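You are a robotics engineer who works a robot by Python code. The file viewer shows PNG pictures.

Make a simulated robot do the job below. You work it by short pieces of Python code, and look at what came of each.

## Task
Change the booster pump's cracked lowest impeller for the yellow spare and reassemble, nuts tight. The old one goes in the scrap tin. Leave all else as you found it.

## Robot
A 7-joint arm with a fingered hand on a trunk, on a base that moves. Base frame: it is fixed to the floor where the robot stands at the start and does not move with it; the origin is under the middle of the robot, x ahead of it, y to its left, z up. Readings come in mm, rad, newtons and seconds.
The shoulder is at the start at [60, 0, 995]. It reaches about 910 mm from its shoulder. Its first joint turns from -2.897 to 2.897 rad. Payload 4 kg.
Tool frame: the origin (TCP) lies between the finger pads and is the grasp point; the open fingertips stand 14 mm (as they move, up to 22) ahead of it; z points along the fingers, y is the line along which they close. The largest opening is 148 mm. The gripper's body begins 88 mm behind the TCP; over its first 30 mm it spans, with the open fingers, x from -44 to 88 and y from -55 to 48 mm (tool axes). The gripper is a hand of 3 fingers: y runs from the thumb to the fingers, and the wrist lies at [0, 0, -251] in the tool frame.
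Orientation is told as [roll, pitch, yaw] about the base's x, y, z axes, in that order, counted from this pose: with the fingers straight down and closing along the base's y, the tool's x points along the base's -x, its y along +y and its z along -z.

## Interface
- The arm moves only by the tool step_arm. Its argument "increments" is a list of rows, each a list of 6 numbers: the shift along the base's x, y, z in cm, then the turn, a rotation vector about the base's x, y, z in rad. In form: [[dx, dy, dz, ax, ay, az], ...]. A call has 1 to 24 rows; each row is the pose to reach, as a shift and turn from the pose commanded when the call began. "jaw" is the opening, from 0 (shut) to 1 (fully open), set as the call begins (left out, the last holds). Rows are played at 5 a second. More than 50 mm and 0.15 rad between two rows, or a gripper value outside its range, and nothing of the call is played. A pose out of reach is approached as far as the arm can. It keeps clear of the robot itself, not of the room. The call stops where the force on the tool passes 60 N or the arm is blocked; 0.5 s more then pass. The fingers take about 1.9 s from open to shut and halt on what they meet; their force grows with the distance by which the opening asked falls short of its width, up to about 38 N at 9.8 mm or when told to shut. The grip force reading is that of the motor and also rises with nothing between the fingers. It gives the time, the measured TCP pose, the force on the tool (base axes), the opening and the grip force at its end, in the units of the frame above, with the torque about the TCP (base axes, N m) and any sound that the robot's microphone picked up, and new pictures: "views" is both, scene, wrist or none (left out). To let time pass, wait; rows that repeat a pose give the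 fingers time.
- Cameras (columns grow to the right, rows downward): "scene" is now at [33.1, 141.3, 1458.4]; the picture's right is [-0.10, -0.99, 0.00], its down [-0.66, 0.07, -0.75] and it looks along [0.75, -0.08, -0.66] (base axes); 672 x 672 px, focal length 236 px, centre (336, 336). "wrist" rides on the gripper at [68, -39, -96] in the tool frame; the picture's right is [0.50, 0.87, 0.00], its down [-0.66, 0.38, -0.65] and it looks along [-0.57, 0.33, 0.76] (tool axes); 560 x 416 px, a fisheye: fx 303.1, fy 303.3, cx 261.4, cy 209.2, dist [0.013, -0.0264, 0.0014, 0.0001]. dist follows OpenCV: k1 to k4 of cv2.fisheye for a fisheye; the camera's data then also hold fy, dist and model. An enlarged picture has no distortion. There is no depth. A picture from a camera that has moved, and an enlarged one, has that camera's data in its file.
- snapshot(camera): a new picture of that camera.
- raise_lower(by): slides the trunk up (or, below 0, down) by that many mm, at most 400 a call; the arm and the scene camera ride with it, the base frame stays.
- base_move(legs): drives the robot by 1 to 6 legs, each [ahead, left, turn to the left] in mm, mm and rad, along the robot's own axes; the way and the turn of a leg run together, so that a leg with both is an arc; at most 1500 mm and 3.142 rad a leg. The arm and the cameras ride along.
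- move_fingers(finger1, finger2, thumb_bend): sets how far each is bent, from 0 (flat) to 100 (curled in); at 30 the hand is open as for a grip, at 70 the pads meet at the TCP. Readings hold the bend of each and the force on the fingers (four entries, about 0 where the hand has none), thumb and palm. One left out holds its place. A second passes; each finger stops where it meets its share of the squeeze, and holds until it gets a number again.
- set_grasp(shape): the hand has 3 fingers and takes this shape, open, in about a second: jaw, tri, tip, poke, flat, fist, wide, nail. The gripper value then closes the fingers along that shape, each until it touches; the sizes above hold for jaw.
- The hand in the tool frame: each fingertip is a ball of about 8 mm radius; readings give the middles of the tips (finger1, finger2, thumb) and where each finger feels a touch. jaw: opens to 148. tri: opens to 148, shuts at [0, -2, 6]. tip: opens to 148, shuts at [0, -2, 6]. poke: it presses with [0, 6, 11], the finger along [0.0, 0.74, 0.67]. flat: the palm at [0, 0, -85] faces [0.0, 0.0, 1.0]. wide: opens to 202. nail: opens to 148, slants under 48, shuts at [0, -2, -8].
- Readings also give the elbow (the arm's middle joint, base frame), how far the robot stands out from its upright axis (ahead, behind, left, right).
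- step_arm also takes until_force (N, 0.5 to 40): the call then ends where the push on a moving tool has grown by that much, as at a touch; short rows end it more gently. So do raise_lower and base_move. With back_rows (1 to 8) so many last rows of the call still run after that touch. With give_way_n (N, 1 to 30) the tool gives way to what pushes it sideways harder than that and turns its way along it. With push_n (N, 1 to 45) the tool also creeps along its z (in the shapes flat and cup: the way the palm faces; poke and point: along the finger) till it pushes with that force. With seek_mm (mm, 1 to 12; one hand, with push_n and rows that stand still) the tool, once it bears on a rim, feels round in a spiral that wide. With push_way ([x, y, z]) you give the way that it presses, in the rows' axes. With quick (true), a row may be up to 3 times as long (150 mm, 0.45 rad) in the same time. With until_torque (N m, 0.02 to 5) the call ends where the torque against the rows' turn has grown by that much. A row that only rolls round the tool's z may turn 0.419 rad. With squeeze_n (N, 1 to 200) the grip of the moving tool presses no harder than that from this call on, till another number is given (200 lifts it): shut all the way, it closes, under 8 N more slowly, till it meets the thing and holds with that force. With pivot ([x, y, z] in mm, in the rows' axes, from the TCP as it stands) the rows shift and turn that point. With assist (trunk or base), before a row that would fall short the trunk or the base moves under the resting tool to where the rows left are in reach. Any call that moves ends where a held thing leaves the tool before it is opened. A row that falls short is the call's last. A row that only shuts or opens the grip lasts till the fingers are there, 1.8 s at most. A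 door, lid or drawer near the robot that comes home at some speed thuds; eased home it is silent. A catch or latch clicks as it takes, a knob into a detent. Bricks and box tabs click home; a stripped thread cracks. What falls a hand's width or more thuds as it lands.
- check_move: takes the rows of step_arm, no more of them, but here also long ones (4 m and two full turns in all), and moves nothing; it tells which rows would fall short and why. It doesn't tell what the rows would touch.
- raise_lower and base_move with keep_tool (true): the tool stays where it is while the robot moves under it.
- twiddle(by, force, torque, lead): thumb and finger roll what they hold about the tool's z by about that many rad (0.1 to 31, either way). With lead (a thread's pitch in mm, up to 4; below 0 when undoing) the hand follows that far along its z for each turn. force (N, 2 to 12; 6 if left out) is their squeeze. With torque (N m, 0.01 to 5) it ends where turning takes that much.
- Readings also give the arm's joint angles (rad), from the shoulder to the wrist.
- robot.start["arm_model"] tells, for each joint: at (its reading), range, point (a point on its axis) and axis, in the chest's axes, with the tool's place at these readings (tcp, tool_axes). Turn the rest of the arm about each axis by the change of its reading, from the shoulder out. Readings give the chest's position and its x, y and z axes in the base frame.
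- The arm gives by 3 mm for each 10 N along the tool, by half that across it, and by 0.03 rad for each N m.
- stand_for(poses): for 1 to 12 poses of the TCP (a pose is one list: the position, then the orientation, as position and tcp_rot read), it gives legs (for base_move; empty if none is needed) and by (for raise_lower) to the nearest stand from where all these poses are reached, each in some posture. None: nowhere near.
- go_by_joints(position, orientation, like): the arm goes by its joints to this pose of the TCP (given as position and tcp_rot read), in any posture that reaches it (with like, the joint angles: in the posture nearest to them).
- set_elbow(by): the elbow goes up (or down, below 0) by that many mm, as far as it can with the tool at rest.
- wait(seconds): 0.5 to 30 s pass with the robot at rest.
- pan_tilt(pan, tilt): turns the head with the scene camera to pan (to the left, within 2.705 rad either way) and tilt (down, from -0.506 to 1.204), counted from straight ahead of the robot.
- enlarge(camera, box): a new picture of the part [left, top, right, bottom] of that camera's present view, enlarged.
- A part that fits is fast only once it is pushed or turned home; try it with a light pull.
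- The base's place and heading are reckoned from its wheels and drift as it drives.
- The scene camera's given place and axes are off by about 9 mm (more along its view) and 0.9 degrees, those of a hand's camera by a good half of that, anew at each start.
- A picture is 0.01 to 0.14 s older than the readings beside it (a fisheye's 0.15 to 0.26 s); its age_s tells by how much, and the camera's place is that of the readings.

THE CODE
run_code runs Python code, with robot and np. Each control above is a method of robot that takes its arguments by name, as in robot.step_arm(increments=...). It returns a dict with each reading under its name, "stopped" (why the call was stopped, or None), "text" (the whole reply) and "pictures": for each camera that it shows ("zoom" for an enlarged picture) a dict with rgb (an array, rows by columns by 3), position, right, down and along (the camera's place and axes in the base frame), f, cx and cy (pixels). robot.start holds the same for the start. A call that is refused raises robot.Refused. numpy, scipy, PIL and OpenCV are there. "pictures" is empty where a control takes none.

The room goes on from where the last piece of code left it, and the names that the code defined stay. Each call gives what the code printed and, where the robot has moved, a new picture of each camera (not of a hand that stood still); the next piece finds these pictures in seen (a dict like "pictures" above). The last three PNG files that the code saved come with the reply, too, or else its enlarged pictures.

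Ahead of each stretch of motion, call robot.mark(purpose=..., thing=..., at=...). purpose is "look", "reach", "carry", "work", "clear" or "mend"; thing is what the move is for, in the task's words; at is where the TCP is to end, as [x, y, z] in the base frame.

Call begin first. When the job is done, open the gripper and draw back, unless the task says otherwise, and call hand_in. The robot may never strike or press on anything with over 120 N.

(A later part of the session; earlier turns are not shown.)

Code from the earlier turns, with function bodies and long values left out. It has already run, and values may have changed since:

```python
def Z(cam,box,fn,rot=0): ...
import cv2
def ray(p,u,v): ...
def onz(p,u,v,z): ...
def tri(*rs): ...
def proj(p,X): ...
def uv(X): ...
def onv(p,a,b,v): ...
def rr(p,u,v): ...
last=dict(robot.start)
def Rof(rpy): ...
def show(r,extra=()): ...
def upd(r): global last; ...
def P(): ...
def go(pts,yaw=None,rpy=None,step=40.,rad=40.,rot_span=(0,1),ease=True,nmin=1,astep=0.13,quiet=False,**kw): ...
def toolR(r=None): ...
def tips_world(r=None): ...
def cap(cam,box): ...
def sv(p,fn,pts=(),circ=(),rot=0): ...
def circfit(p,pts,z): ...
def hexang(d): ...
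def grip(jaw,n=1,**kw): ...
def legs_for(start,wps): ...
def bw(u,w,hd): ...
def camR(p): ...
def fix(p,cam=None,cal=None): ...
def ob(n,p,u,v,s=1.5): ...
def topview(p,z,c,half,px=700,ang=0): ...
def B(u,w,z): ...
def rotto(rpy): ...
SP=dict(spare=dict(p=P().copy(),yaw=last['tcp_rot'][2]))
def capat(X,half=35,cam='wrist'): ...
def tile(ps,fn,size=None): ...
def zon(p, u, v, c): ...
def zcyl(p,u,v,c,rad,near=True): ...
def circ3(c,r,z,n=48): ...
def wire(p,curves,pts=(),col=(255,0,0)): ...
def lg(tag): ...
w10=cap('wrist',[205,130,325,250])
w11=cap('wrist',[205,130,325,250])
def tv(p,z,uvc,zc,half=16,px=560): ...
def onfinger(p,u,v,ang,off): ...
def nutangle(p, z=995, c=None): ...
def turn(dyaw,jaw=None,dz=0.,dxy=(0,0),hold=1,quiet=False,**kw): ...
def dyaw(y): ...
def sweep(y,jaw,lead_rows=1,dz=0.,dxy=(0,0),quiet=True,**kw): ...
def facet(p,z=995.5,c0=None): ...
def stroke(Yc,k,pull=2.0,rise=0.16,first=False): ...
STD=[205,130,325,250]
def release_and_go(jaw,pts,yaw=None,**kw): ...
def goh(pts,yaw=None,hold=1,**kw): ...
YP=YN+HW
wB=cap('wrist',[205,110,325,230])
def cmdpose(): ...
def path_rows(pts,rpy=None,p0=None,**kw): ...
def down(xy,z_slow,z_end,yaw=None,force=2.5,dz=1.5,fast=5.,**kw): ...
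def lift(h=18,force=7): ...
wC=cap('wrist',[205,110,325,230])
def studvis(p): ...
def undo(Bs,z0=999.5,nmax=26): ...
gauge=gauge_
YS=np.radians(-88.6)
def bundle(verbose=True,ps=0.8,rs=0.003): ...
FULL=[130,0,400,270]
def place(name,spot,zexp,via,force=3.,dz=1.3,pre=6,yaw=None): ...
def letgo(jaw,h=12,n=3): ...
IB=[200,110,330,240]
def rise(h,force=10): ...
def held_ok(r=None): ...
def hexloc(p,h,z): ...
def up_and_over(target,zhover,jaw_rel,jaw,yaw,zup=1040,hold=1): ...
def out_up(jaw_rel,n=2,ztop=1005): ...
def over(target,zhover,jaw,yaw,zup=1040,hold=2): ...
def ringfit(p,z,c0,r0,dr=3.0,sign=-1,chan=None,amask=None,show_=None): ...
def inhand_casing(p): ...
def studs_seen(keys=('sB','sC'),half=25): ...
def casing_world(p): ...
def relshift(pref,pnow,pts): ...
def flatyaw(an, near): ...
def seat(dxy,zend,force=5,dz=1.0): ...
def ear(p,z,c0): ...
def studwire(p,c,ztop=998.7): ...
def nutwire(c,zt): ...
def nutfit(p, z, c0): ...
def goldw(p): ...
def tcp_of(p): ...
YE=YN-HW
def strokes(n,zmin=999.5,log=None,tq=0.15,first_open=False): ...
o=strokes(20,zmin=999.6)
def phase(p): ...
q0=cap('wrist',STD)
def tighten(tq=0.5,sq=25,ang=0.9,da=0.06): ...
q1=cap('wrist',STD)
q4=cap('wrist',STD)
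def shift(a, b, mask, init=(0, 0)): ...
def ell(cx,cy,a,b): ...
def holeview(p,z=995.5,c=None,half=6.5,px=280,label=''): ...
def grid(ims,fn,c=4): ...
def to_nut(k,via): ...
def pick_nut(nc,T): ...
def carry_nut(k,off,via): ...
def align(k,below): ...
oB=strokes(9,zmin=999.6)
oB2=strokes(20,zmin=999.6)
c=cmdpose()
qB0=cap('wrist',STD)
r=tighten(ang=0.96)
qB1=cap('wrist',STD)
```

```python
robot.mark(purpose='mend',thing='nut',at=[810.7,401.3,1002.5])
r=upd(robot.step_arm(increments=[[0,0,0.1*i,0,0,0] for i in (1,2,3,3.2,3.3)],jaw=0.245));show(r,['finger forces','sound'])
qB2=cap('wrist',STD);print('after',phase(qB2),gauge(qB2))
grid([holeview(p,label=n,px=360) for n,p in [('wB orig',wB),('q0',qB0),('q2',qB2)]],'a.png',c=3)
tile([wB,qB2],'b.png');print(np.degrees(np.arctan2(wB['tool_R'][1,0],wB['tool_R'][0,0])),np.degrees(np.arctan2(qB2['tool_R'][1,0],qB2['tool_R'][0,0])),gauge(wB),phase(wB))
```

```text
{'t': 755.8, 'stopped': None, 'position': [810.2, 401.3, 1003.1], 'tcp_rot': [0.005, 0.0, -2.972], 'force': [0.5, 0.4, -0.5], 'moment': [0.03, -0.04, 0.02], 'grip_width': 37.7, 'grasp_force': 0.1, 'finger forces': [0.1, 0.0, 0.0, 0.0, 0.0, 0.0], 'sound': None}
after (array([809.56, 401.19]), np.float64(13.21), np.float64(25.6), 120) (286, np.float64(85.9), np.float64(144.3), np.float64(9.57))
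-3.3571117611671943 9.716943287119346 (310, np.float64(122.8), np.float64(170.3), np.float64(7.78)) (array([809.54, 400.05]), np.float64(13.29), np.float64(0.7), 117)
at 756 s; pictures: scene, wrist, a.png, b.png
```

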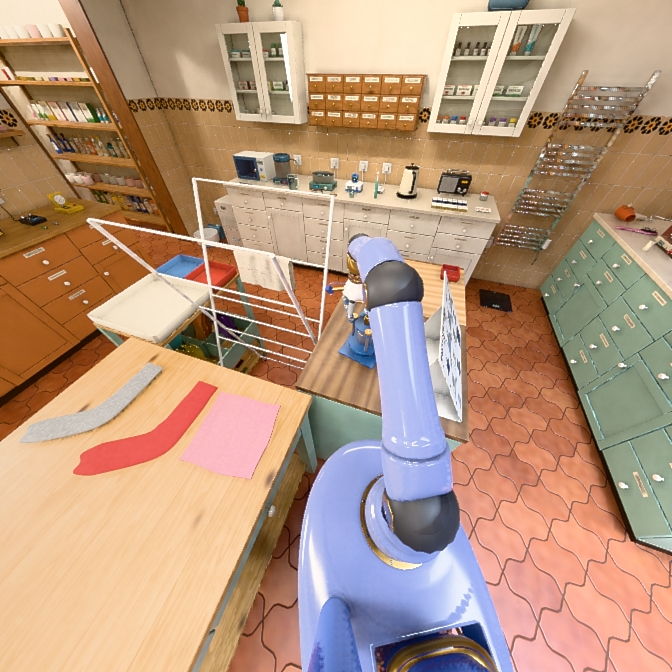

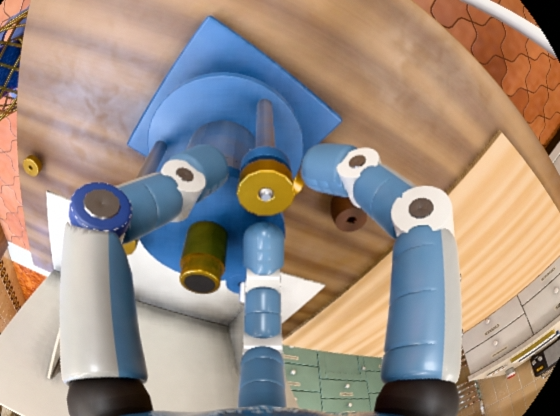

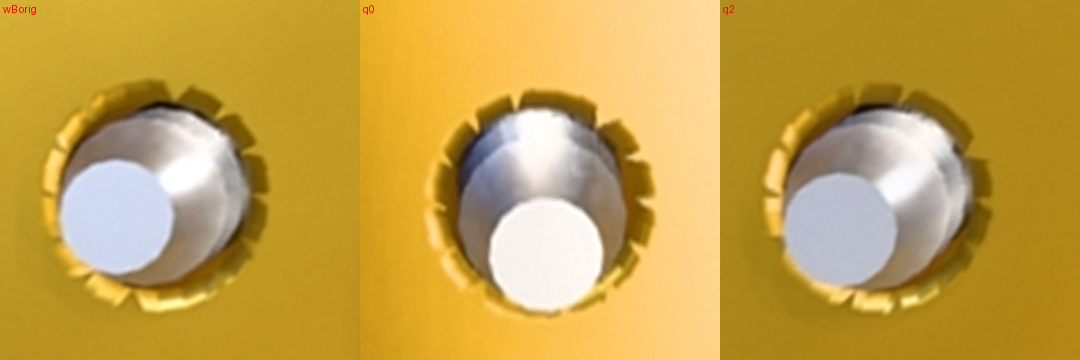

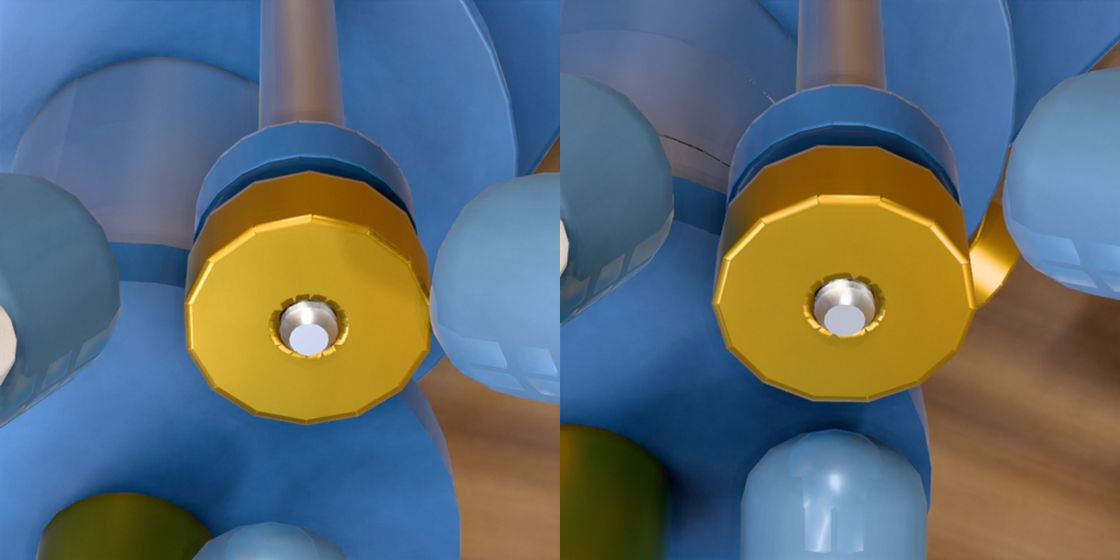

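```python
def protr(p,z=995.5,dbg=False):
    im=p['rgb'][270:390,215:360].astype(float);m=(im.min(2)>120)&(im[...,2]>0.8*im[...,0]);ys,xs=np.nonzero(m)
    c=onz(fix(p),215+xs.mean(),270+ys.mean()-8,z)
    cam=np.array(fix(p)['position']);u=(c[:2]-cam[:2]);D=np.linalg.norm(u);u/=D;H=cam[2]-z
    half=7;px=560;k=(px-1)/(2*half);tv=cv2.GaussianBlur(topview(p,z,c,half,px).astype('f4'),(0,0),2.0)
    gx=cv2.Sobel(tv,cv2.CV_32F,1,0);gy=cv2.Sobel(tv,cv2.CV_32F,0,1)
    a=np.linspace(0,2*np.pi,120,endpoint=False)
    def sc(v):
        x=((v[0]+v[2]*np.cos(a)+half)*k).astype('f4')[None];y=((half-v[1]-v[2]*np.sin(a))*k).astype('f4')[None]
        g=cv2.remap(gx,x,y,cv2.INTER_LINEAR)[0]*np.cos(a)[:,None]-cv2.remap(gy,x,y,cv2.INTER_LINEAR)[0]*np.sin(a)[:,None]
        return np.sqrt(np.linalg.norm(g,axis=1)).mean()
    from scipy.optimize import minimize
    def fit(c0,rs,w):
        best=max([(sc((x,y,r)),x,y,r) for x in c0[0]+np.arange(-w,w+.01,.08) for y in c0[1]+np.arange(-w,w+.01,.08) for r in rs])
        return minimize(lambda v:-sc(v),best[1:],method='Nelder-Mead',options=dict(initial_simplex=np.array(best[1:])+np.r_[np.zeros((1,3)),np.eye(3)*.04])).x
    ring=fit((0,0),(3.95,4.05,4.15),1.2);tip=fit(ring[:2]+u*1.8,(1.95,2.05),0.8)
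    dd=tip[:2]-ring[:2];h=(dd@u)*H/(D+dd@u)
    return round(float(h),2),round(float(np.cross(u,dd)),2),np.round([ring[2],tip[2]],2)
for n,p in [('A w10',w10),('A w11',w11),('A o-3',o[-3]),('A o-2',o[-2]),('A o-1',o[-1]),('A q0',q0),('A q1',q1),('A q4',q4),('B orig',wB),('B -3',oB2[-3]),('B -2',oB2[-2]),('B -1',oB2[-1]),('B q0',qB0),('B q2',qB2),('C orig',wC)]:
    try: print(n,protr(p))
    except Exception as e: print(n,e)
sv(cap('wrist',[260,150,350,240]),'a.png')
```

```text
A w10 (2.37, -0.19, array([3.94, 2.06]))
A w11 (2.32, -0.14, array([3.97, 2.06]))
A o-3 (2.21, -0.14, array([3.99, 2.07]))
A o-2 (2.34, -0.15, array([3.95, 2.05]))
A o-1 (2.39, -0.12, array([3.93, 2.04]))
A q0 (2.46, -0.16, array([3.95, 2.05]))
A q1 (2.49, 0.0, array([4.11, 2.07]))
A q4 (2.43, -0.16, array([3.98, 2.06]))
B orig (2.3, -0.04, array([4.12, 2.05]))
B -3 (2.17, -0.1, array([3.9 , 2.04]))
B -2 (2.36, -0.1, array([3.95, 2.06]))
B -1 (2.36, -0.12, array([3.93, 2.04]))
B q0 (2.4, -0.12, array([3.96, 2.06]))
B q2 (2.33, -0.01, array([4.1 , 2.05]))
C orig (2.28, -0.06, array([4.07, 2.03]))
at 756 s; pictures: a.png
```

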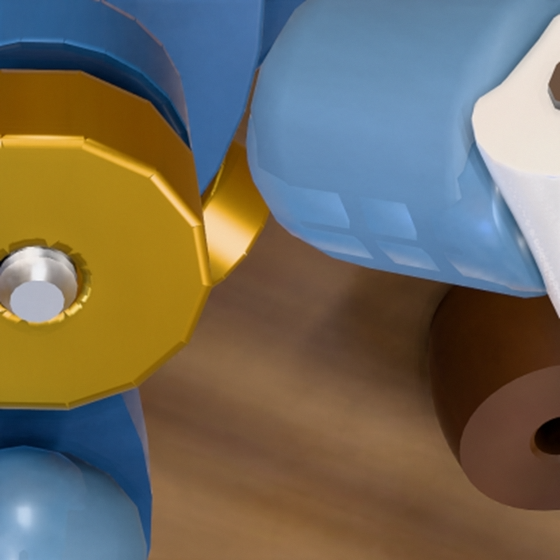

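```python
ncC,T=to_nut('C',[[0,0,1056],[730,480,1056],[592,580,1025]])
```

```text
{'t': 759.5, 'stopped': None, 'position': [578.7, 573.2, 877.1], 'tcp_rot': [-0.002, 0.001, -2.018], 'force': [-0.6, -0.5, -0.1], 'moment': [0.03, 0.03, 0.0], 'grip_width': 37.7, 'grasp_force': 0.1}
nut (array([578.09, 572.02]), np.float64(12.94), np.float64(15.7), 117) tcp [577.53 573.89 876.25] cmd [578.63 573.22 875.97]
at 760 s; pictures: scene, wrist, a.png
```

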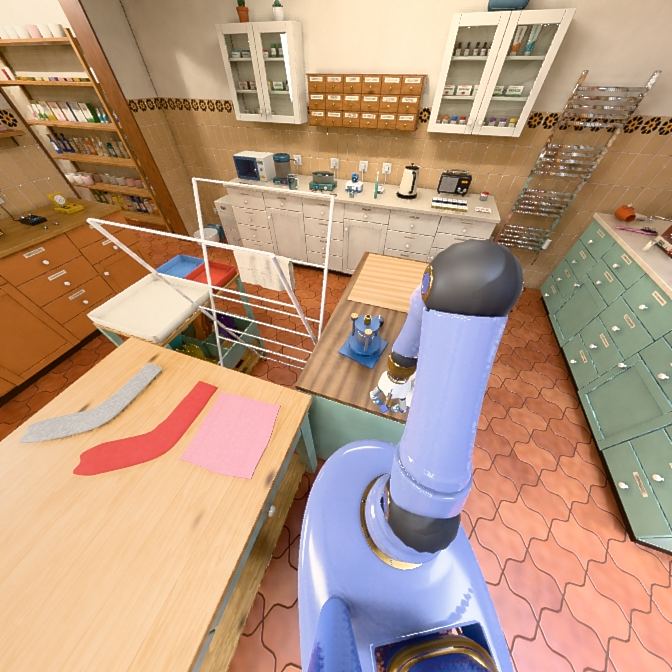

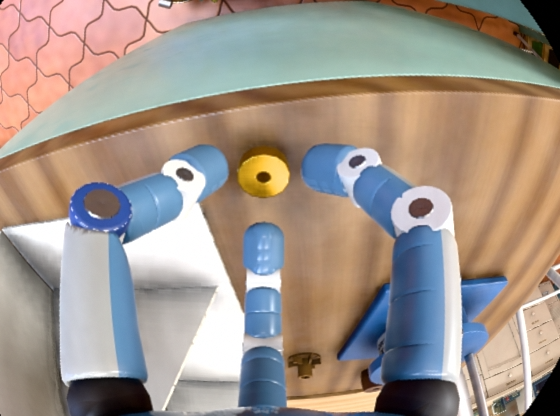

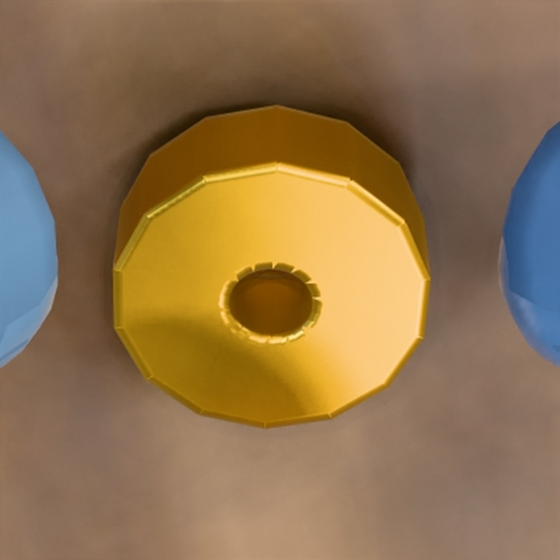

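```python
pC,offC,belC=pick_nut(ncC,T)
if held_ok():
    carry_nut('C',offC,[[620,555,1055],[712,395,1058]])
    d,pa,pb=align('C',belC)
```

```text
{'t': 761.0, 'stopped': None, 'position': [578.4, 571.0, 857.3], 'tcp_rot': [-0.002, 0.001, -2.018], 'force': [0.5, -0.3, -0.4], 'moment': [0.01, -0.03, 0.03], 'grip_width': 37.7, 'grasp_force': 0.1}
{'t': 762.0, 'stopped': None, 'position': [578.3, 571.0, 857.7], 'tcp_rot': [-0.002, -0.001, -2.018], 'force': [0.1, -1.3, -0.4], 'moment': [0.03, 0.02, 0.01], 'grip_width': 23.7, 'grasp_force': 10.3, 'fingertips': [[14.0, 7.8, 4.4], [-15.6, 8.0, 5.1], [-0.5, -18.5, 4.4]], 'finger forces': [7.5, 8.3, 0.0, 0.0, 7.1, 0.1]}
in hand (array([578.23, 570.63]), np.float64(12.79), np.float64(16.2), 92) [577.84 571.12 857.19] [ 0.39 -0.48] top below tcp 3.1902400795027006
{'t': 765.5, 'stopped': None, 'position': [733.3, 353.9, 1021.9], 'tcp_rot': [0.007, 0.003, -2.011], 'force': [-0.1, 0.2, -0.6], 'moment': [-0.02, 0.02, -0.01], 'grip_width': 24.1, 'grasp_force': 9.9}
[7.5, 9.7, 0.1, 0.0, 6.9, 0.1]
nut (array([733.65, 356.85]), np.float64(12.48), np.float64(17.9), 84) ear (array([733.74, 355.91]), 12.545834591662109, 86) tcp [ 732.54  356.94 1022.67] cmd [ 733.15  353.96 1022.17] move [ 0.09 -0.94]
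at 765 s; pictures: scene, wrist, a.png
```

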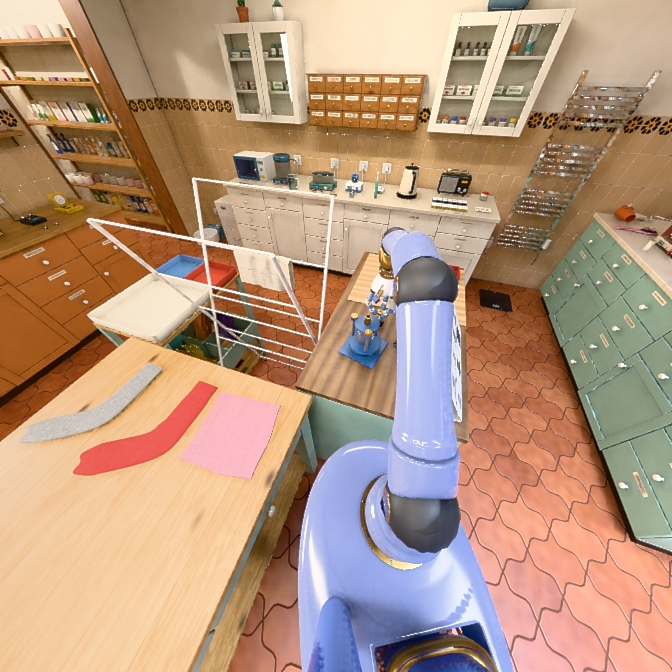

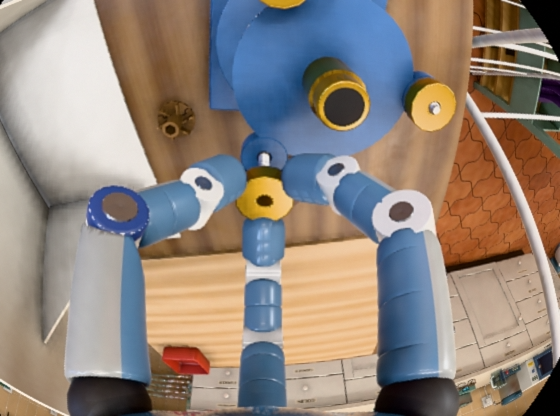

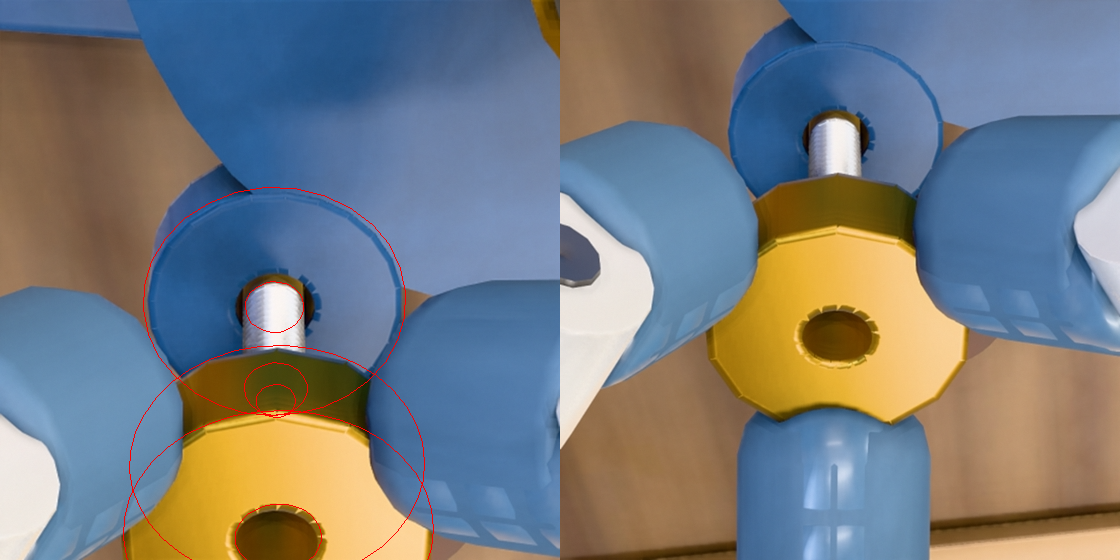

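```python
c=cmdpose()
r=down([c[0]+0.1,c[1]-0.3],1016.5,999.5,dz=1.0,force=3,fast=2.0)
pa=cap('wrist',STD);sv(pa,'a.png');print(last['finger forces'],last.get('sound'),tcp_of(pa),cmdpose())
```

```text
{'t': 767.8, 'stopped': "stopped in row 9: the force on the tool changed by as much as was asked; the commanded pose now lies on the row's line, as far along as the tool got", 'position': [732.8, 354.5, 1013.3], 'tcp_rot': [0.004, 0.004, -2.012], 'force': [-0.3, 2.0, -0.3], 'moment': [0.03, 0.04, 0.01], 'grip_width': 22.7, 'grasp_force': 9.8}
[7.7, 9.3, 0.1, 0.1, 6.9, 0.0] None [ 733.04  355.54 1014.09] [ 733.29  353.68 1013.57]
at 768 s; pictures: scene, wrist, a.png
```

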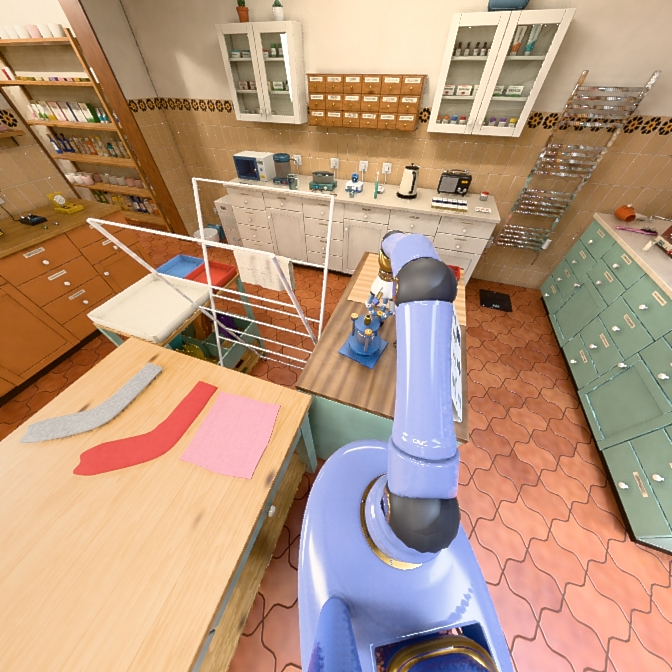

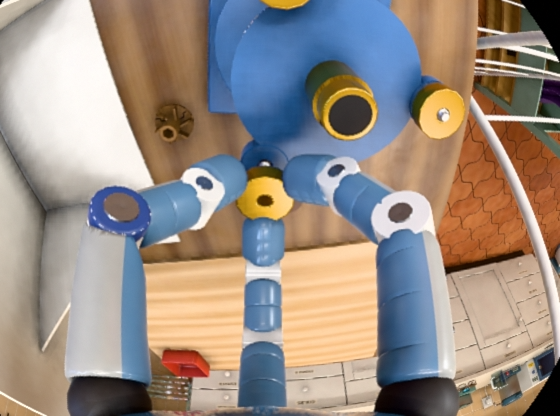

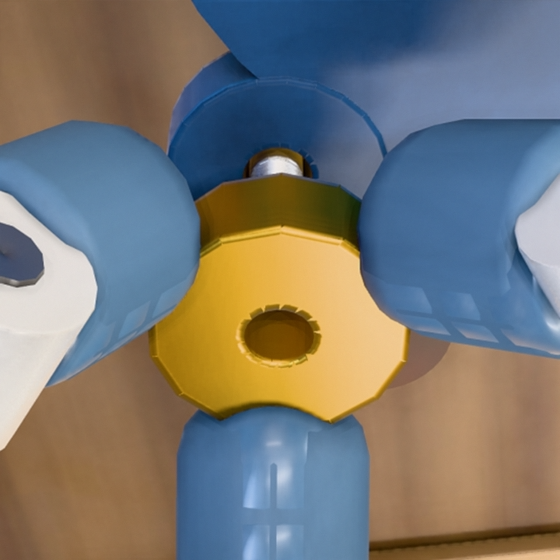

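```python
r=seat((0,1.0),1000,force=3.5,dz=1.0)
pa=cap('wrist',STD);sv(pa,'a.png');print(last['finger forces'],last.get('sound'),tcp_of(pa),cmdpose())
```

```text
{'t': 771.1, 'stopped': "stopped in row 14: the force on the tool changed by as much as was asked; the commanded pose now lies on the row's line, as far along as the tool got", 'position': [733.8, 354.8, 1003.9], 'tcp_rot': [0.004, 0.002, -2.012], 'force': [-1.0, 0.5, 1.8], 'moment': [0.02, 0.04, 0.02], 'grip_width': 22.8, 'grasp_force': 10.3}
[8.3, 10.7, 0.0, 0.0, 7.5, 0.0] None [ 732.06  355.57 1004.92] [ 732.99  354.68 1003.86]
at 771 s; pictures: scene, wrist, a.png
```

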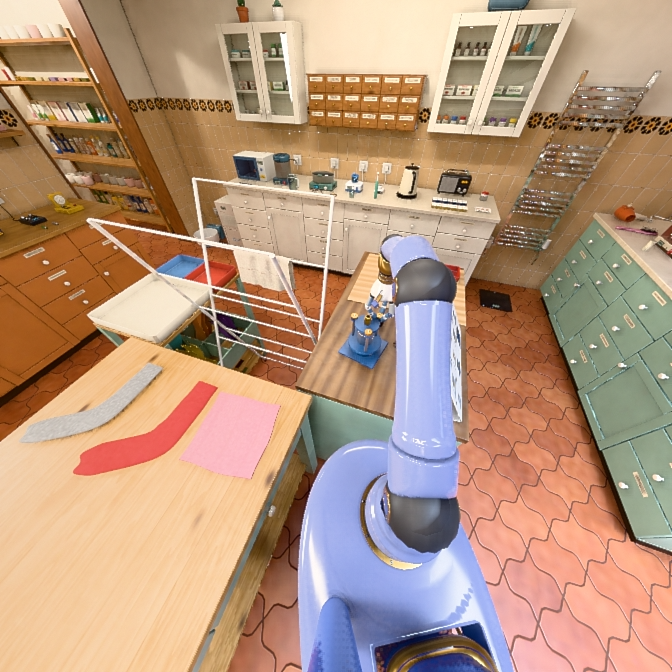

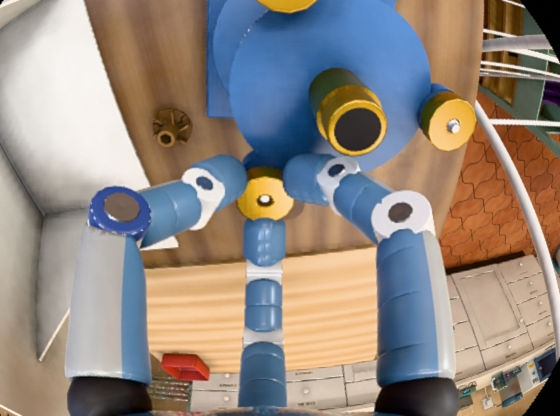

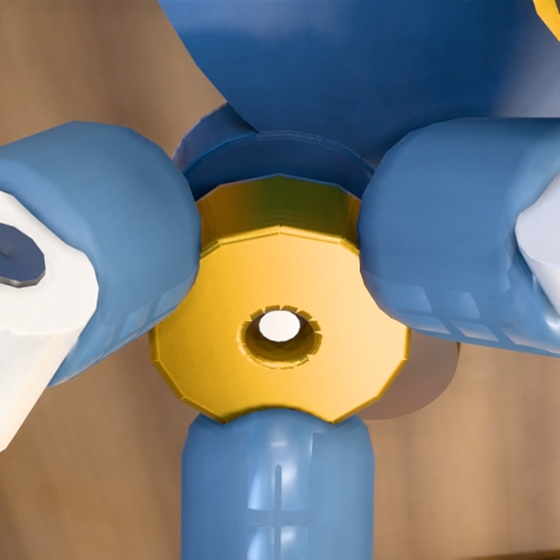

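```python
robot.mark(purpose='work',thing='nut',at=[733.6,354.3,999.5])
r=sweep(YE,0.1,lead_rows=0,dz=-0.7,dxy=(0.4,-0.2),quiet=False,until_torque=0.25)
strokes.dxy=np.clip(0.1*np.array(r['force'][:2]),-.4,.4)
def strokes2(n,zmin=999.6,tq=0.15):
    out=[]
    for i in range(n):
        r=sweep(YP,0.225,lead_rows=1,dxy=strokes.dxy)
        p=cap('wrist',STD);out.append(p)
        z=cmdpose()[2];dz=-0.16 if z>zmin else 0.
        r=sweep(YE,0.13,lead_rows=2,dz=dz,squeeze_n=10,until_torque=tq)
        F=np.array(r['force']);strokes.dxy=np.clip(0.1*F[:2],-.4,.4)
        print(r['t'],'z',round(z,1),r['position'],'F',r['force'],'Mz',r['moment'][2],r['finger forces'],r.get('sound'),r['stopped'])
        if r['stopped'] or r['moment'][2]>0.12 or not held_ok(): break
    return out
oC=strokes2(9);tile([oC[0],oC[-1]],'a.png')
```

```text
772.2 None [734.6, 354.9, 1003.9] [0.001, 0.005, 3.082] F [1.3, 2.6, 0.6] M [0.02, -0.02, 0.0] 23.5 10.1 [8.7, 9.8, 0.0, 0.0, 7.5, 0.0] None
775.2 z 1003.3 [733.0, 355.9, 1002.5] F [0.6, 0.0, -0.5] Mz 0.0 [6.5, 5.7, 0.0, 0.1, 5.5, 0.0] None None
778.4 z 1003.3 [733.7, 353.3, 1002.4] F [-0.7, -1.8, -0.5] Mz 0.02 [5.4, 6.4, 0.0, 0.0, 4.6, 0.1] None None
781.2 z 1002.9 [733.9, 355.3, 1001.8] F [0.2, -1.7, -0.2] Mz 0.04 [7.2, 7.8, 0.0, 0.0, 5.0, 0.0] None None
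783.9 z 1003.1 [733.6, 355.4, 1002.9] F [0.1, 0.8, 0.3] Mz 0.0 [6.7, 7.4, 0.1, 0.1, 6.3, 0.1] None None
786.8 z 1002.2 [734.0, 354.3, 1001.8] F [-1.2, -0.2, 0.6] Mz 0.02 [6.0, 6.8, 0.0, 0.0, 5.7, 0.0] None None
789.6 z 1002.8 [733.2, 355.6, 1002.1] F [1.5, -1.0, -0.4] Mz -0.01 [8.8, 8.0, 0.1, 0.0, 6.7, 0.0] None None
793.0 z 1002.4 [733.1, 355.9, 1002.2] F [0.9, -1.5, -2.5] Mz 0.03 [5.5, 4.7, 0.1, 0.0, 4.6, 0.0] None None
796.8 z 1002.0 [734.6, 354.6, 1000.6] F [-0.8, -2.3, 0.1] Mz 0.08 [7.6, 8.1, 0.0, 0.0, 5.8, 0.0] None None
800.1 z 1002.2 [733.0, 354.6, 1000.7] F [0.8, -2.3, -0.1] Mz 0.02 [7.0, 7.5, 0.0, 0.0, 6.6, 0.1] None None
at 800 s; pictures: scene, wrist, a.png
```

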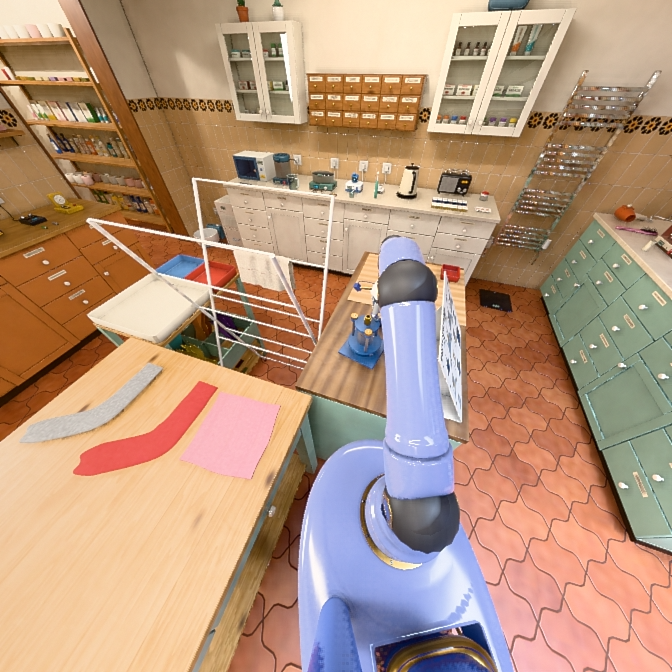

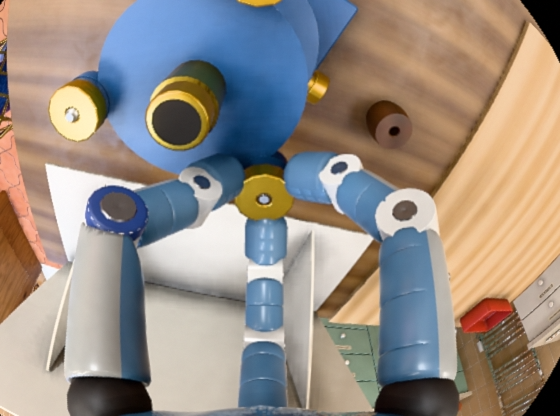

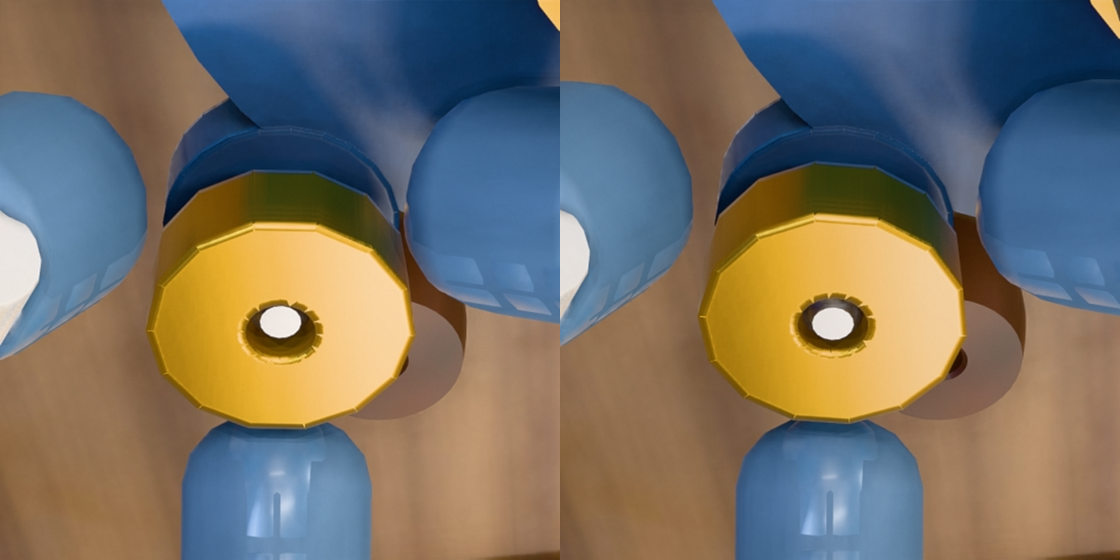

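```python
oC2=strokes2(20);tile([oC2[-2],oC2[-1]],'a.png');print([protr(p) for p in oC2[-3:]])
```

```text
803.0 z 1001.7 [733.8, 356.1, 1001.2] F [0.7, 2.1, 0.3] Mz 0.03 [7.1, 7.8, 0.0, 0.0, 8.0, 0.0] None None
805.7 z 1001.4 [732.7, 355.4, 1000.5] F [-1.1, 1.6, 0.3] Mz 0.06 [8.0, 7.9, 0.1, 0.0, 7.8, 0.0] None None
808.4 z 1001.2 [733.2, 354.9, 1001.5] F [0.0, -0.5, 0.3] Mz 0.0 [7.0, 8.0, 0.1, 0.0, 8.6, 0.0] None None
811.3 z 1001.3 [734.7, 355.0, 999.8] F [0.2, 1.1, 0.3] Mz 0.05 [6.5, 7.2, 0.0, 0.0, 5.9, 0.0] None None
814.1 z 1000.9 [734.0, 354.4, 1000.4] F [-0.3, -0.3, -0.1] Mz 0.03 [6.8, 6.1, 0.0, 0.0, 6.3, 0.1] None None
817.2 z 1000.6 [734.5, 355.0, 999.6] F [-0.6, 0.8, -0.4] Mz 0.03 [7.0, 7.8, 0.0, 0.0, 8.9, 0.0] None None
819.9 z 1000.5 [734.4, 356.0, 999.8] F [-0.1, 1.0, 0.8] Mz 0.01 [7.6, 7.8, 0.0, 0.1, 7.7, 0.1] None None
822.7 z 1000.6 [734.0, 355.3, 999.7] F [1.5, 0.4, 0.3] Mz 0.05 [7.1, 6.3, 0.1, 0.1, 6.4, 0.0] None None
825.5 z 1000.1 [734.0, 353.9, 999.2] F [-0.7, -0.7, 0.2] Mz 0.0 [7.5, 8.2, 0.0, 0.0, 8.0, 0.1] None None
828.3 z 999.8 [734.1, 356.5, 999.0] F [2.0, -2.4, 0.2] Mz 0.02 [8.3, 8.3, 0.0, 0.0, 5.6, 0.0] None None
831.2 z 999.7 [734.2, 355.0, 999.1] F [-0.5, -1.0, 1.0] Mz 0.03 [6.4, 6.4, 0.1, 0.0, 6.7, 0.1] None None
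833.9 z 999.2 [732.4, 354.7, 999.1] F [-2.1, 0.4, -0.7] Mz 0.01 [7.2, 6.8, 0.1, 0.0, 7.1, 0.0] None None
836.7 z 999.1 [733.0, 353.7, 998.6] F [-0.1, -0.7, -0.2] Mz 0.03 [6.6, 8.0, 0.1, 0.1, 8.0, 0.0] None None
840.4 z 999.1 [733.3, 353.9, 998.2] F [1.5, 2.1, 0.2] Mz 0.02 [7.1, 7.3, 0.0, 0.1, 7.6, 0.0] None None
843.7 z 999.4 [732.9, 354.3, 999.2] F [-2.4, -0.5, -0.6] Mz 0.01 [7.6, 7.5, 0.0, 0.1, 7.8, 0.1] None None
846.4 z 999.3 [733.8, 355.0, 999.7] F [0.9, 1.2, 0.7] Mz 0.08 [6.0, 7.8, 0.0, 0.1, 5.3, 0.0] None None
849.2 z 999.5 [736.5, 354.7, 999.2] F [4.2, -2.6, 0.5] Mz 0.18 [5.9, 9.1, 0.1, 0.1, 7.0, 0.1] None None
[(2.31, -0.15, array([4.  , 2.08])), (2.34, -0.2, array([4.03, 2.09])), (2.39, -0.14, array([3.98, 2.07]))]
at 849 s; pictures: scene, wrist, a.png
```

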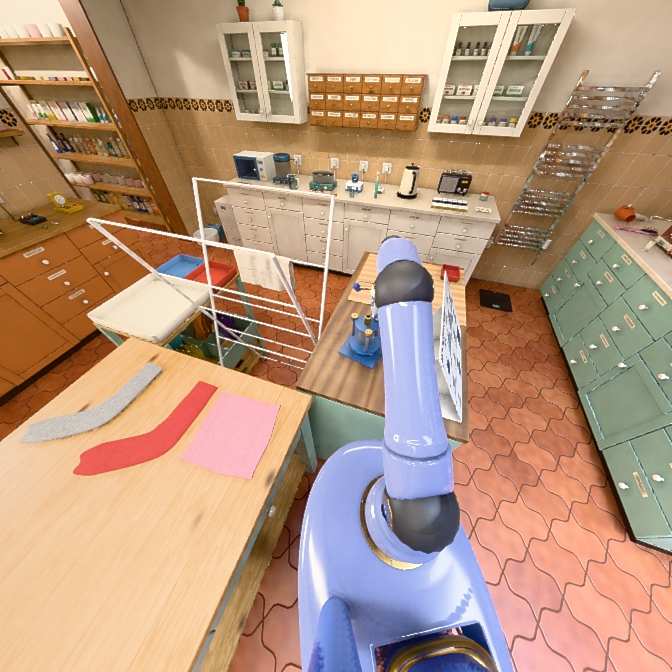

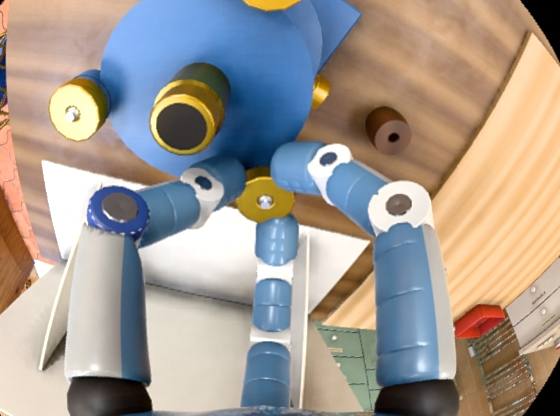

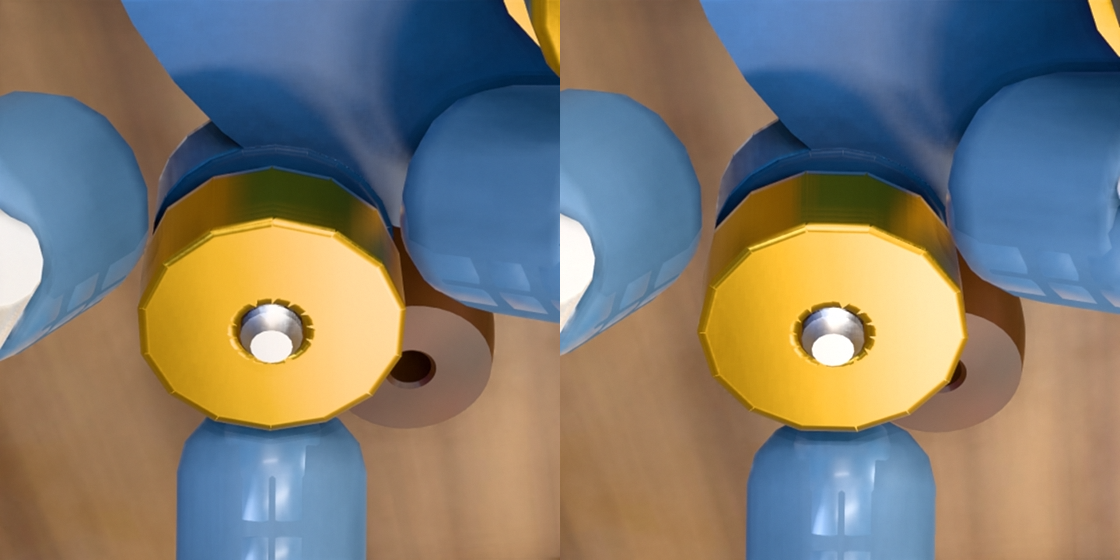

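```python
c=cmdpose()
r=sweep(YP,0.225,lead_rows=1,dxy=(733.7-c[0],354.8-c[1]),dz=999.2-c[2])
qC0=cap('wrist',STD);print('before',phase(qC0),protr(qC0),cmdpose())
r=tighten(tq=0.4,ang=0.72)
qC1=cap('wrist',STD);print('after',phase(qC1))
grid([holeview(p,label=n,px=360) for n,p in [('wC orig',wC),('-2',oC2[-2]),('-1',oC2[-1]),('q0',qC0),('q1',qC1)]],'a.png',c=3)
```

```text
before (array([734.62, 354.11]), np.float64(12.46), np.float64(24.0), 141) (2.41, -0.16, array([3.99, 2.06])) [733.52 355.02 998.86]
855.0 stopped in row 14: the torque grew by the amount asked; the commanded pose is now the measured one [734.6, 353.3, 998.4] turned 31.8 F [0.6, -2.8, -0.4] M [0.04, 0.0, 0.4] 21.1 24.5 [20.5, 26.7, 0.0, 0.0, 29.1, 0.1] None
after (array([733.2 , 352.59]), np.float64(13.06), np.float64(3.7), 62)
at 855 s; pictures: scene, wrist, a.png
```

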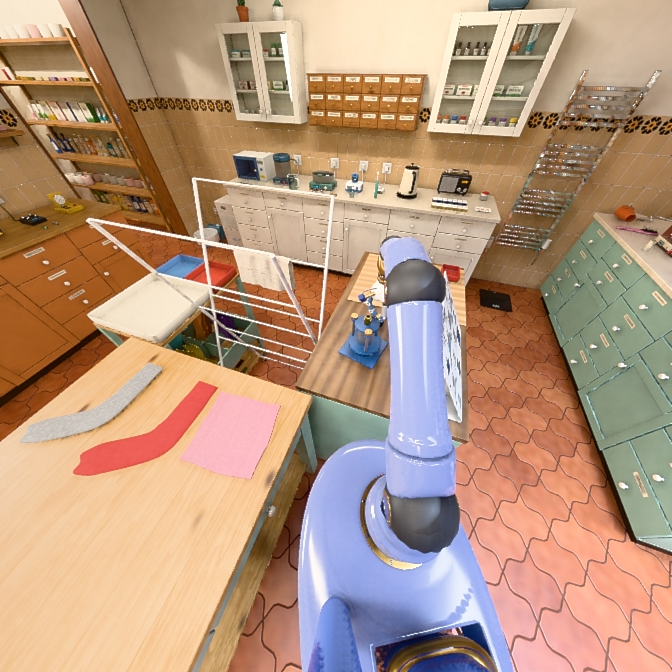

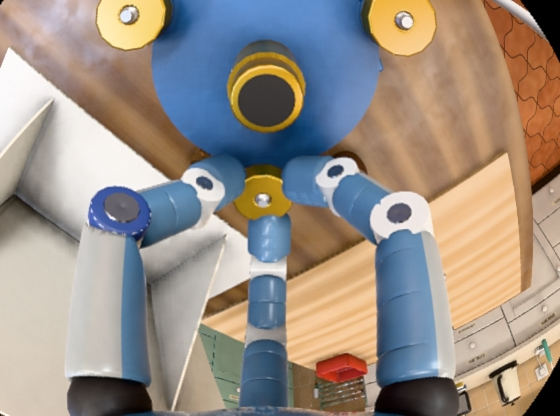

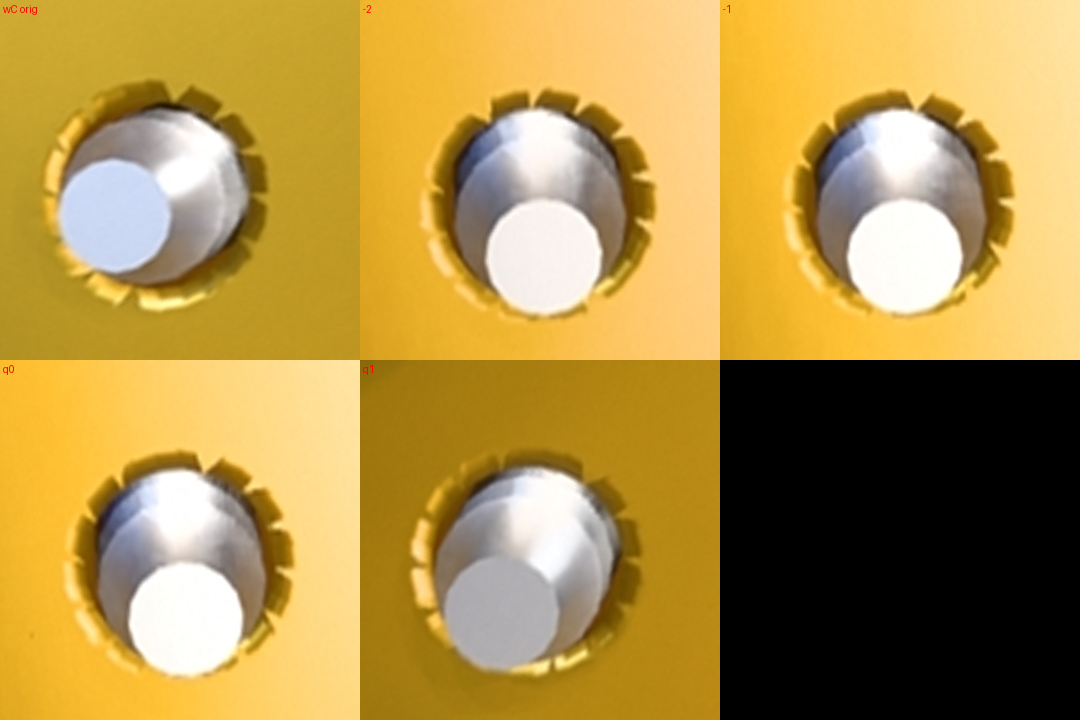

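```python
robot.mark(purpose='clear',thing='nut',at=[734,354,1045])
r=upd(robot.step_arm(increments=[[0,0,0.02,0,0,0],[0,0,0.04,0,0,0],[0,0,0.07,0,0,0],[0,0,0.6,0,0,0],[0,0,2.2,0,0,0],[0,0,4.6,0,0,0]],jaw=0.235));show(r,['sound'])
pTop=cap('wrist',FULL);sv(pTop,'b.png')
tg=SP['old']['p'][:2]
robot.mark(purpose='reach',thing='cracked impeller',at=[float(tg[0]),float(tg[1]),866.5])
c=cmdpose()
r=goh([[tg[0]+8,tg[1]+2,1045],[tg[0],tg[1],960],[tg[0],tg[1],893]],yaw=YS,rad=35,hold=2,jaw=0.22,rot_span=(0.05,0.6))
po=capat([tg[0],tg[1],862],half=50);sv(po,'a.png');print(tcp_of(po),cmdpose())
```

```text
{'t': 857.5, 'stopped': None, 'position': [735.2, 354.0, 1043.6], 'tcp_rot': [0.003, -0.001, -2.58], 'force': [0.1, -0.4, 1.0], 'moment': [-0.01, 0.0, 0.01], 'grip_width': 36.8, 'grasp_force': 0.1, 'sound': None}
{'t': 861.4, 'stopped': None, 'position': [650.8, 308.1, 893.4], 'tcp_rot': [0.005, 0.0, -1.549], 'force': [-0.8, 0.9, -0.9], 'moment': [-0.03, -0.01, 0.01], 'grip_width': 32.8, 'grasp_force': 0.0}
[652.15 308.68 893.8 ] [650.43 309.39 892.7 ]
at 861 s; pictures: scene, wrist, b.png, a.png
```

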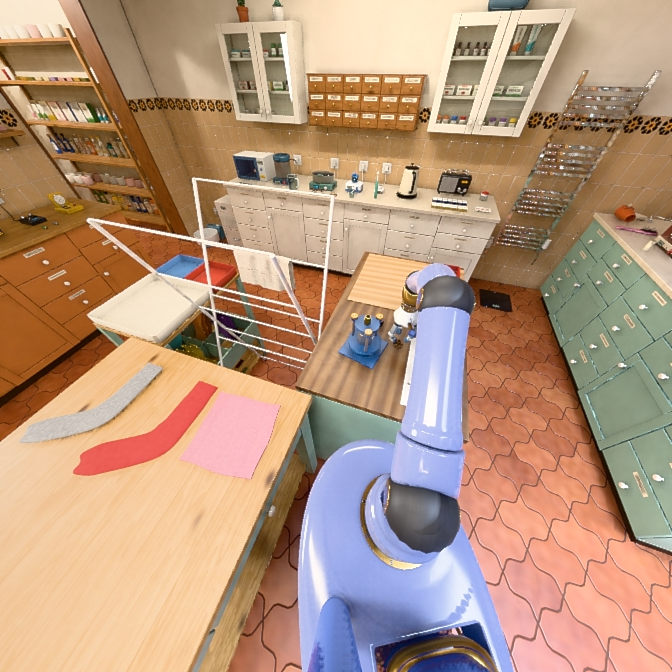

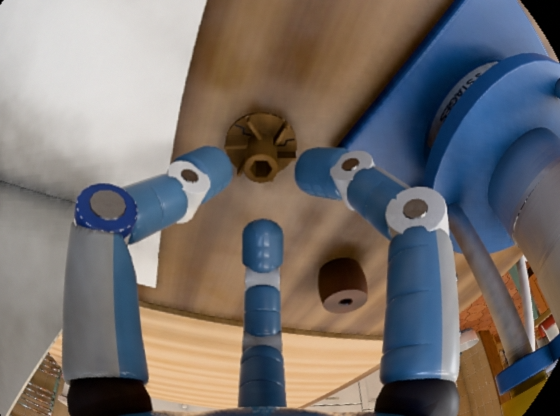

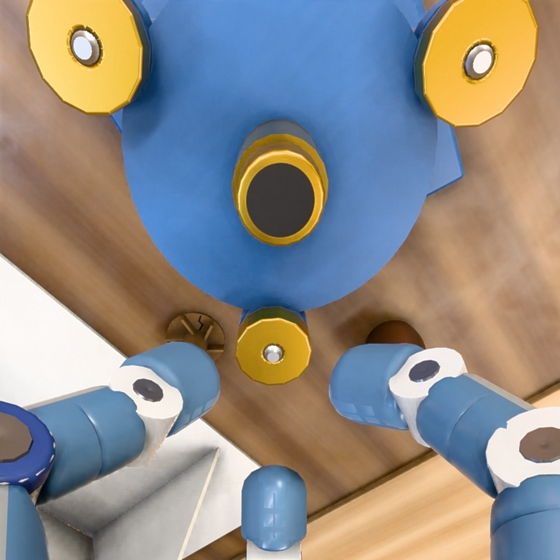

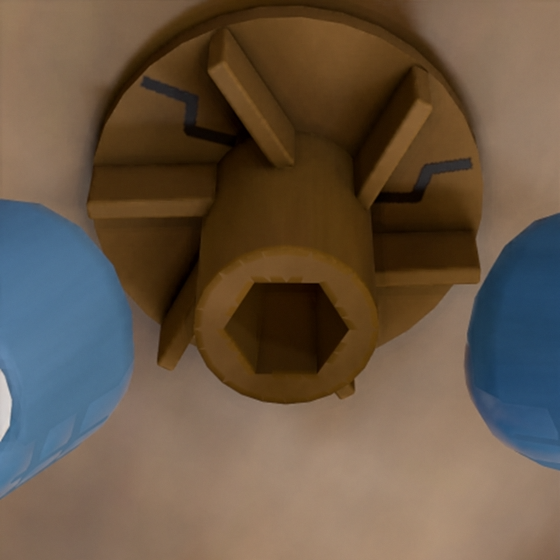

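```python
hc=onz(fix(po),287,327,867);T=tcp_of(po);c=cmdpose();print(hc,T,c)
xy=hc[:2]+0.5*(c[:2]-T[:2])
r=down(xy,871,866.0,dz=1.7,force=4,fast=7)
r=grip(0.03,squeeze_n=10)
p=cap('wrist',IB);sv(p,'a.png')
```

```text
[651.37 308.91 867.  ] [652.15 308.68 893.8 ] [650.43 309.39 892.7 ]
{'t': 863.2, 'stopped': None, 'position': [651.6, 309.9, 866.4], 'tcp_rot': [0.005, 0.002, -1.549], 'force': [-0.7, 0.2, 0.1], 'moment': [0.04, 0.0, -0.01], 'grip_width': 32.8, 'grasp_force': 0.0}
{'t': 864.4, 'stopped': None, 'position': [651.6, 310.1, 866.7], 'tcp_rot': [0.005, 0.0, -1.549], 'force': [-0.8, -0.9, 0.1], 'moment': [-0.04, 0.01, -0.03], 'grip_width': 13.5, 'grasp_force': 9.7, 'fingertips': [[12.1, 7.5, 6.3], [-12.1, 6.5, 5.3], [0.2, -12.0, 4.2]], 'finger forces': [8.9, 8.4, 0.0, 0.1, 8.6, 0.0]}
at 864 s; pictures: scene, wrist, a.png
```

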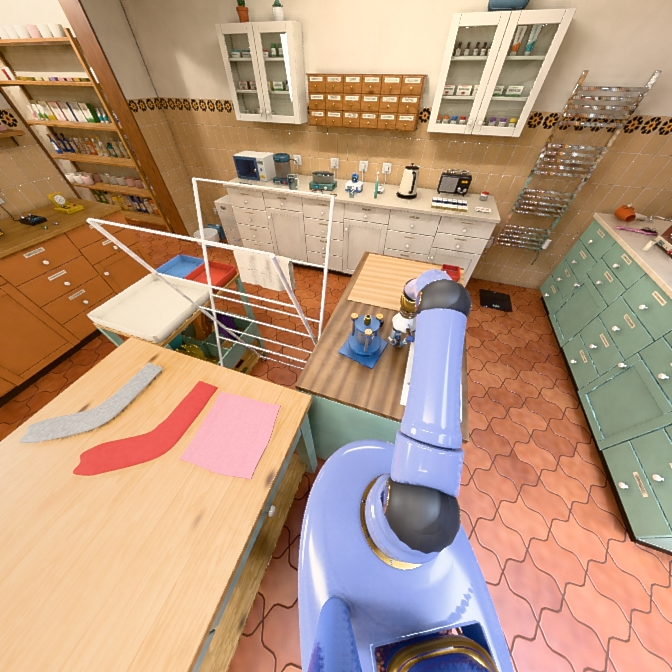

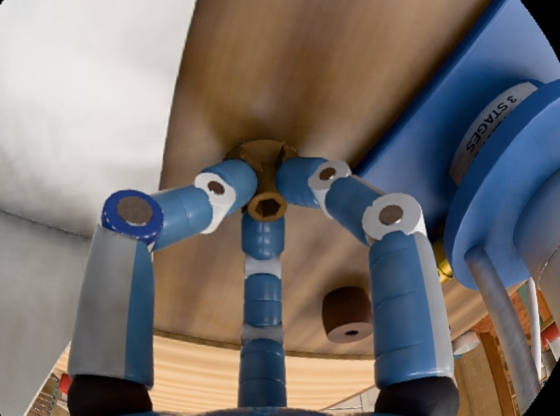

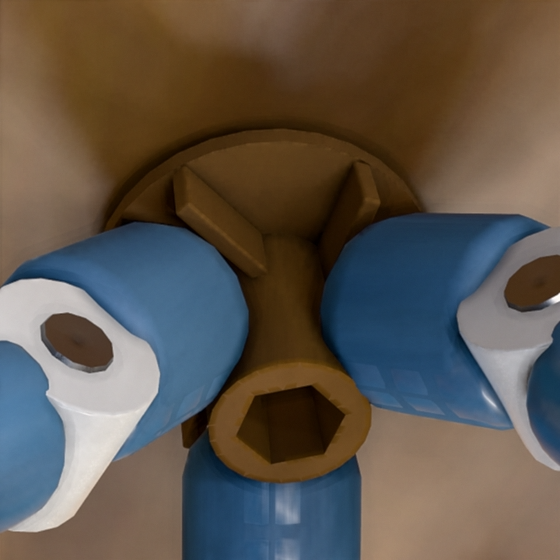

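```python
robot.mark(purpose='carry',thing='cracked impeller',at=[655,312,1185])
c=cmdpose()
r=go([[c[0],c[1],c[2]+40],[c[0]+4,c[1]+3,1185]],yaw=YS,step=38)
print(last['finger forces'],last['elbow'],last['stands out'],last['robot x, y, heading'],last['chest position'])
ps=dict(robot.snapshot(camera='scene')['pictures']['scene']);q=fix(ps,'scene')
for nm,(u,v) in dict(cab_far=(545,312),cab_mid=(590,425),cab_near=(640,542),scale=(497,310),floorR=(560,660)).items():
    X=onz(q,u,v,0);print(nm,np.round(X),np.round(uv(X)))
sv(cap('scene',[400,200,672,672]),'a.png')
sv(capat([756,400,930],half=36,cam='scene'),'b.png')
```

```text
{'t': 867.0, 'stopped': None, 'position': [654.1, 313.0, 1185.0], 'tcp_rot': [0.006, 0.0, -1.549], 'force': [0.0, 0.1, -0.1], 'moment': [0.04, 0.02, 0.0], 'grip_width': 13.1, 'grasp_force': 10.2}
[7.9, 9.4, 0.0, 0.1, 9.3, 0.1] [540.3, 601.7, 1340.3] [658.0, 327.0, 326.0, 289.0] [407.2, 894.1, -0.857] [410.6, 893.5, 1126.5]
cab_far [ -278. -1612.     0.] [-1098. -1943.     0.]
cab_mid [-577. -472.    0.] [-1116.  -764.     0.]
cab_near [-749.  121.    0.] [-1143.  -148.     0.]
scale [  127. -1390.     0.] [ -651. -1823.     0.]
floorR [-409.  762.    0.] [-661.  394.    0.]
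at 867 s; pictures: scene, wrist, a.png, b.png
```

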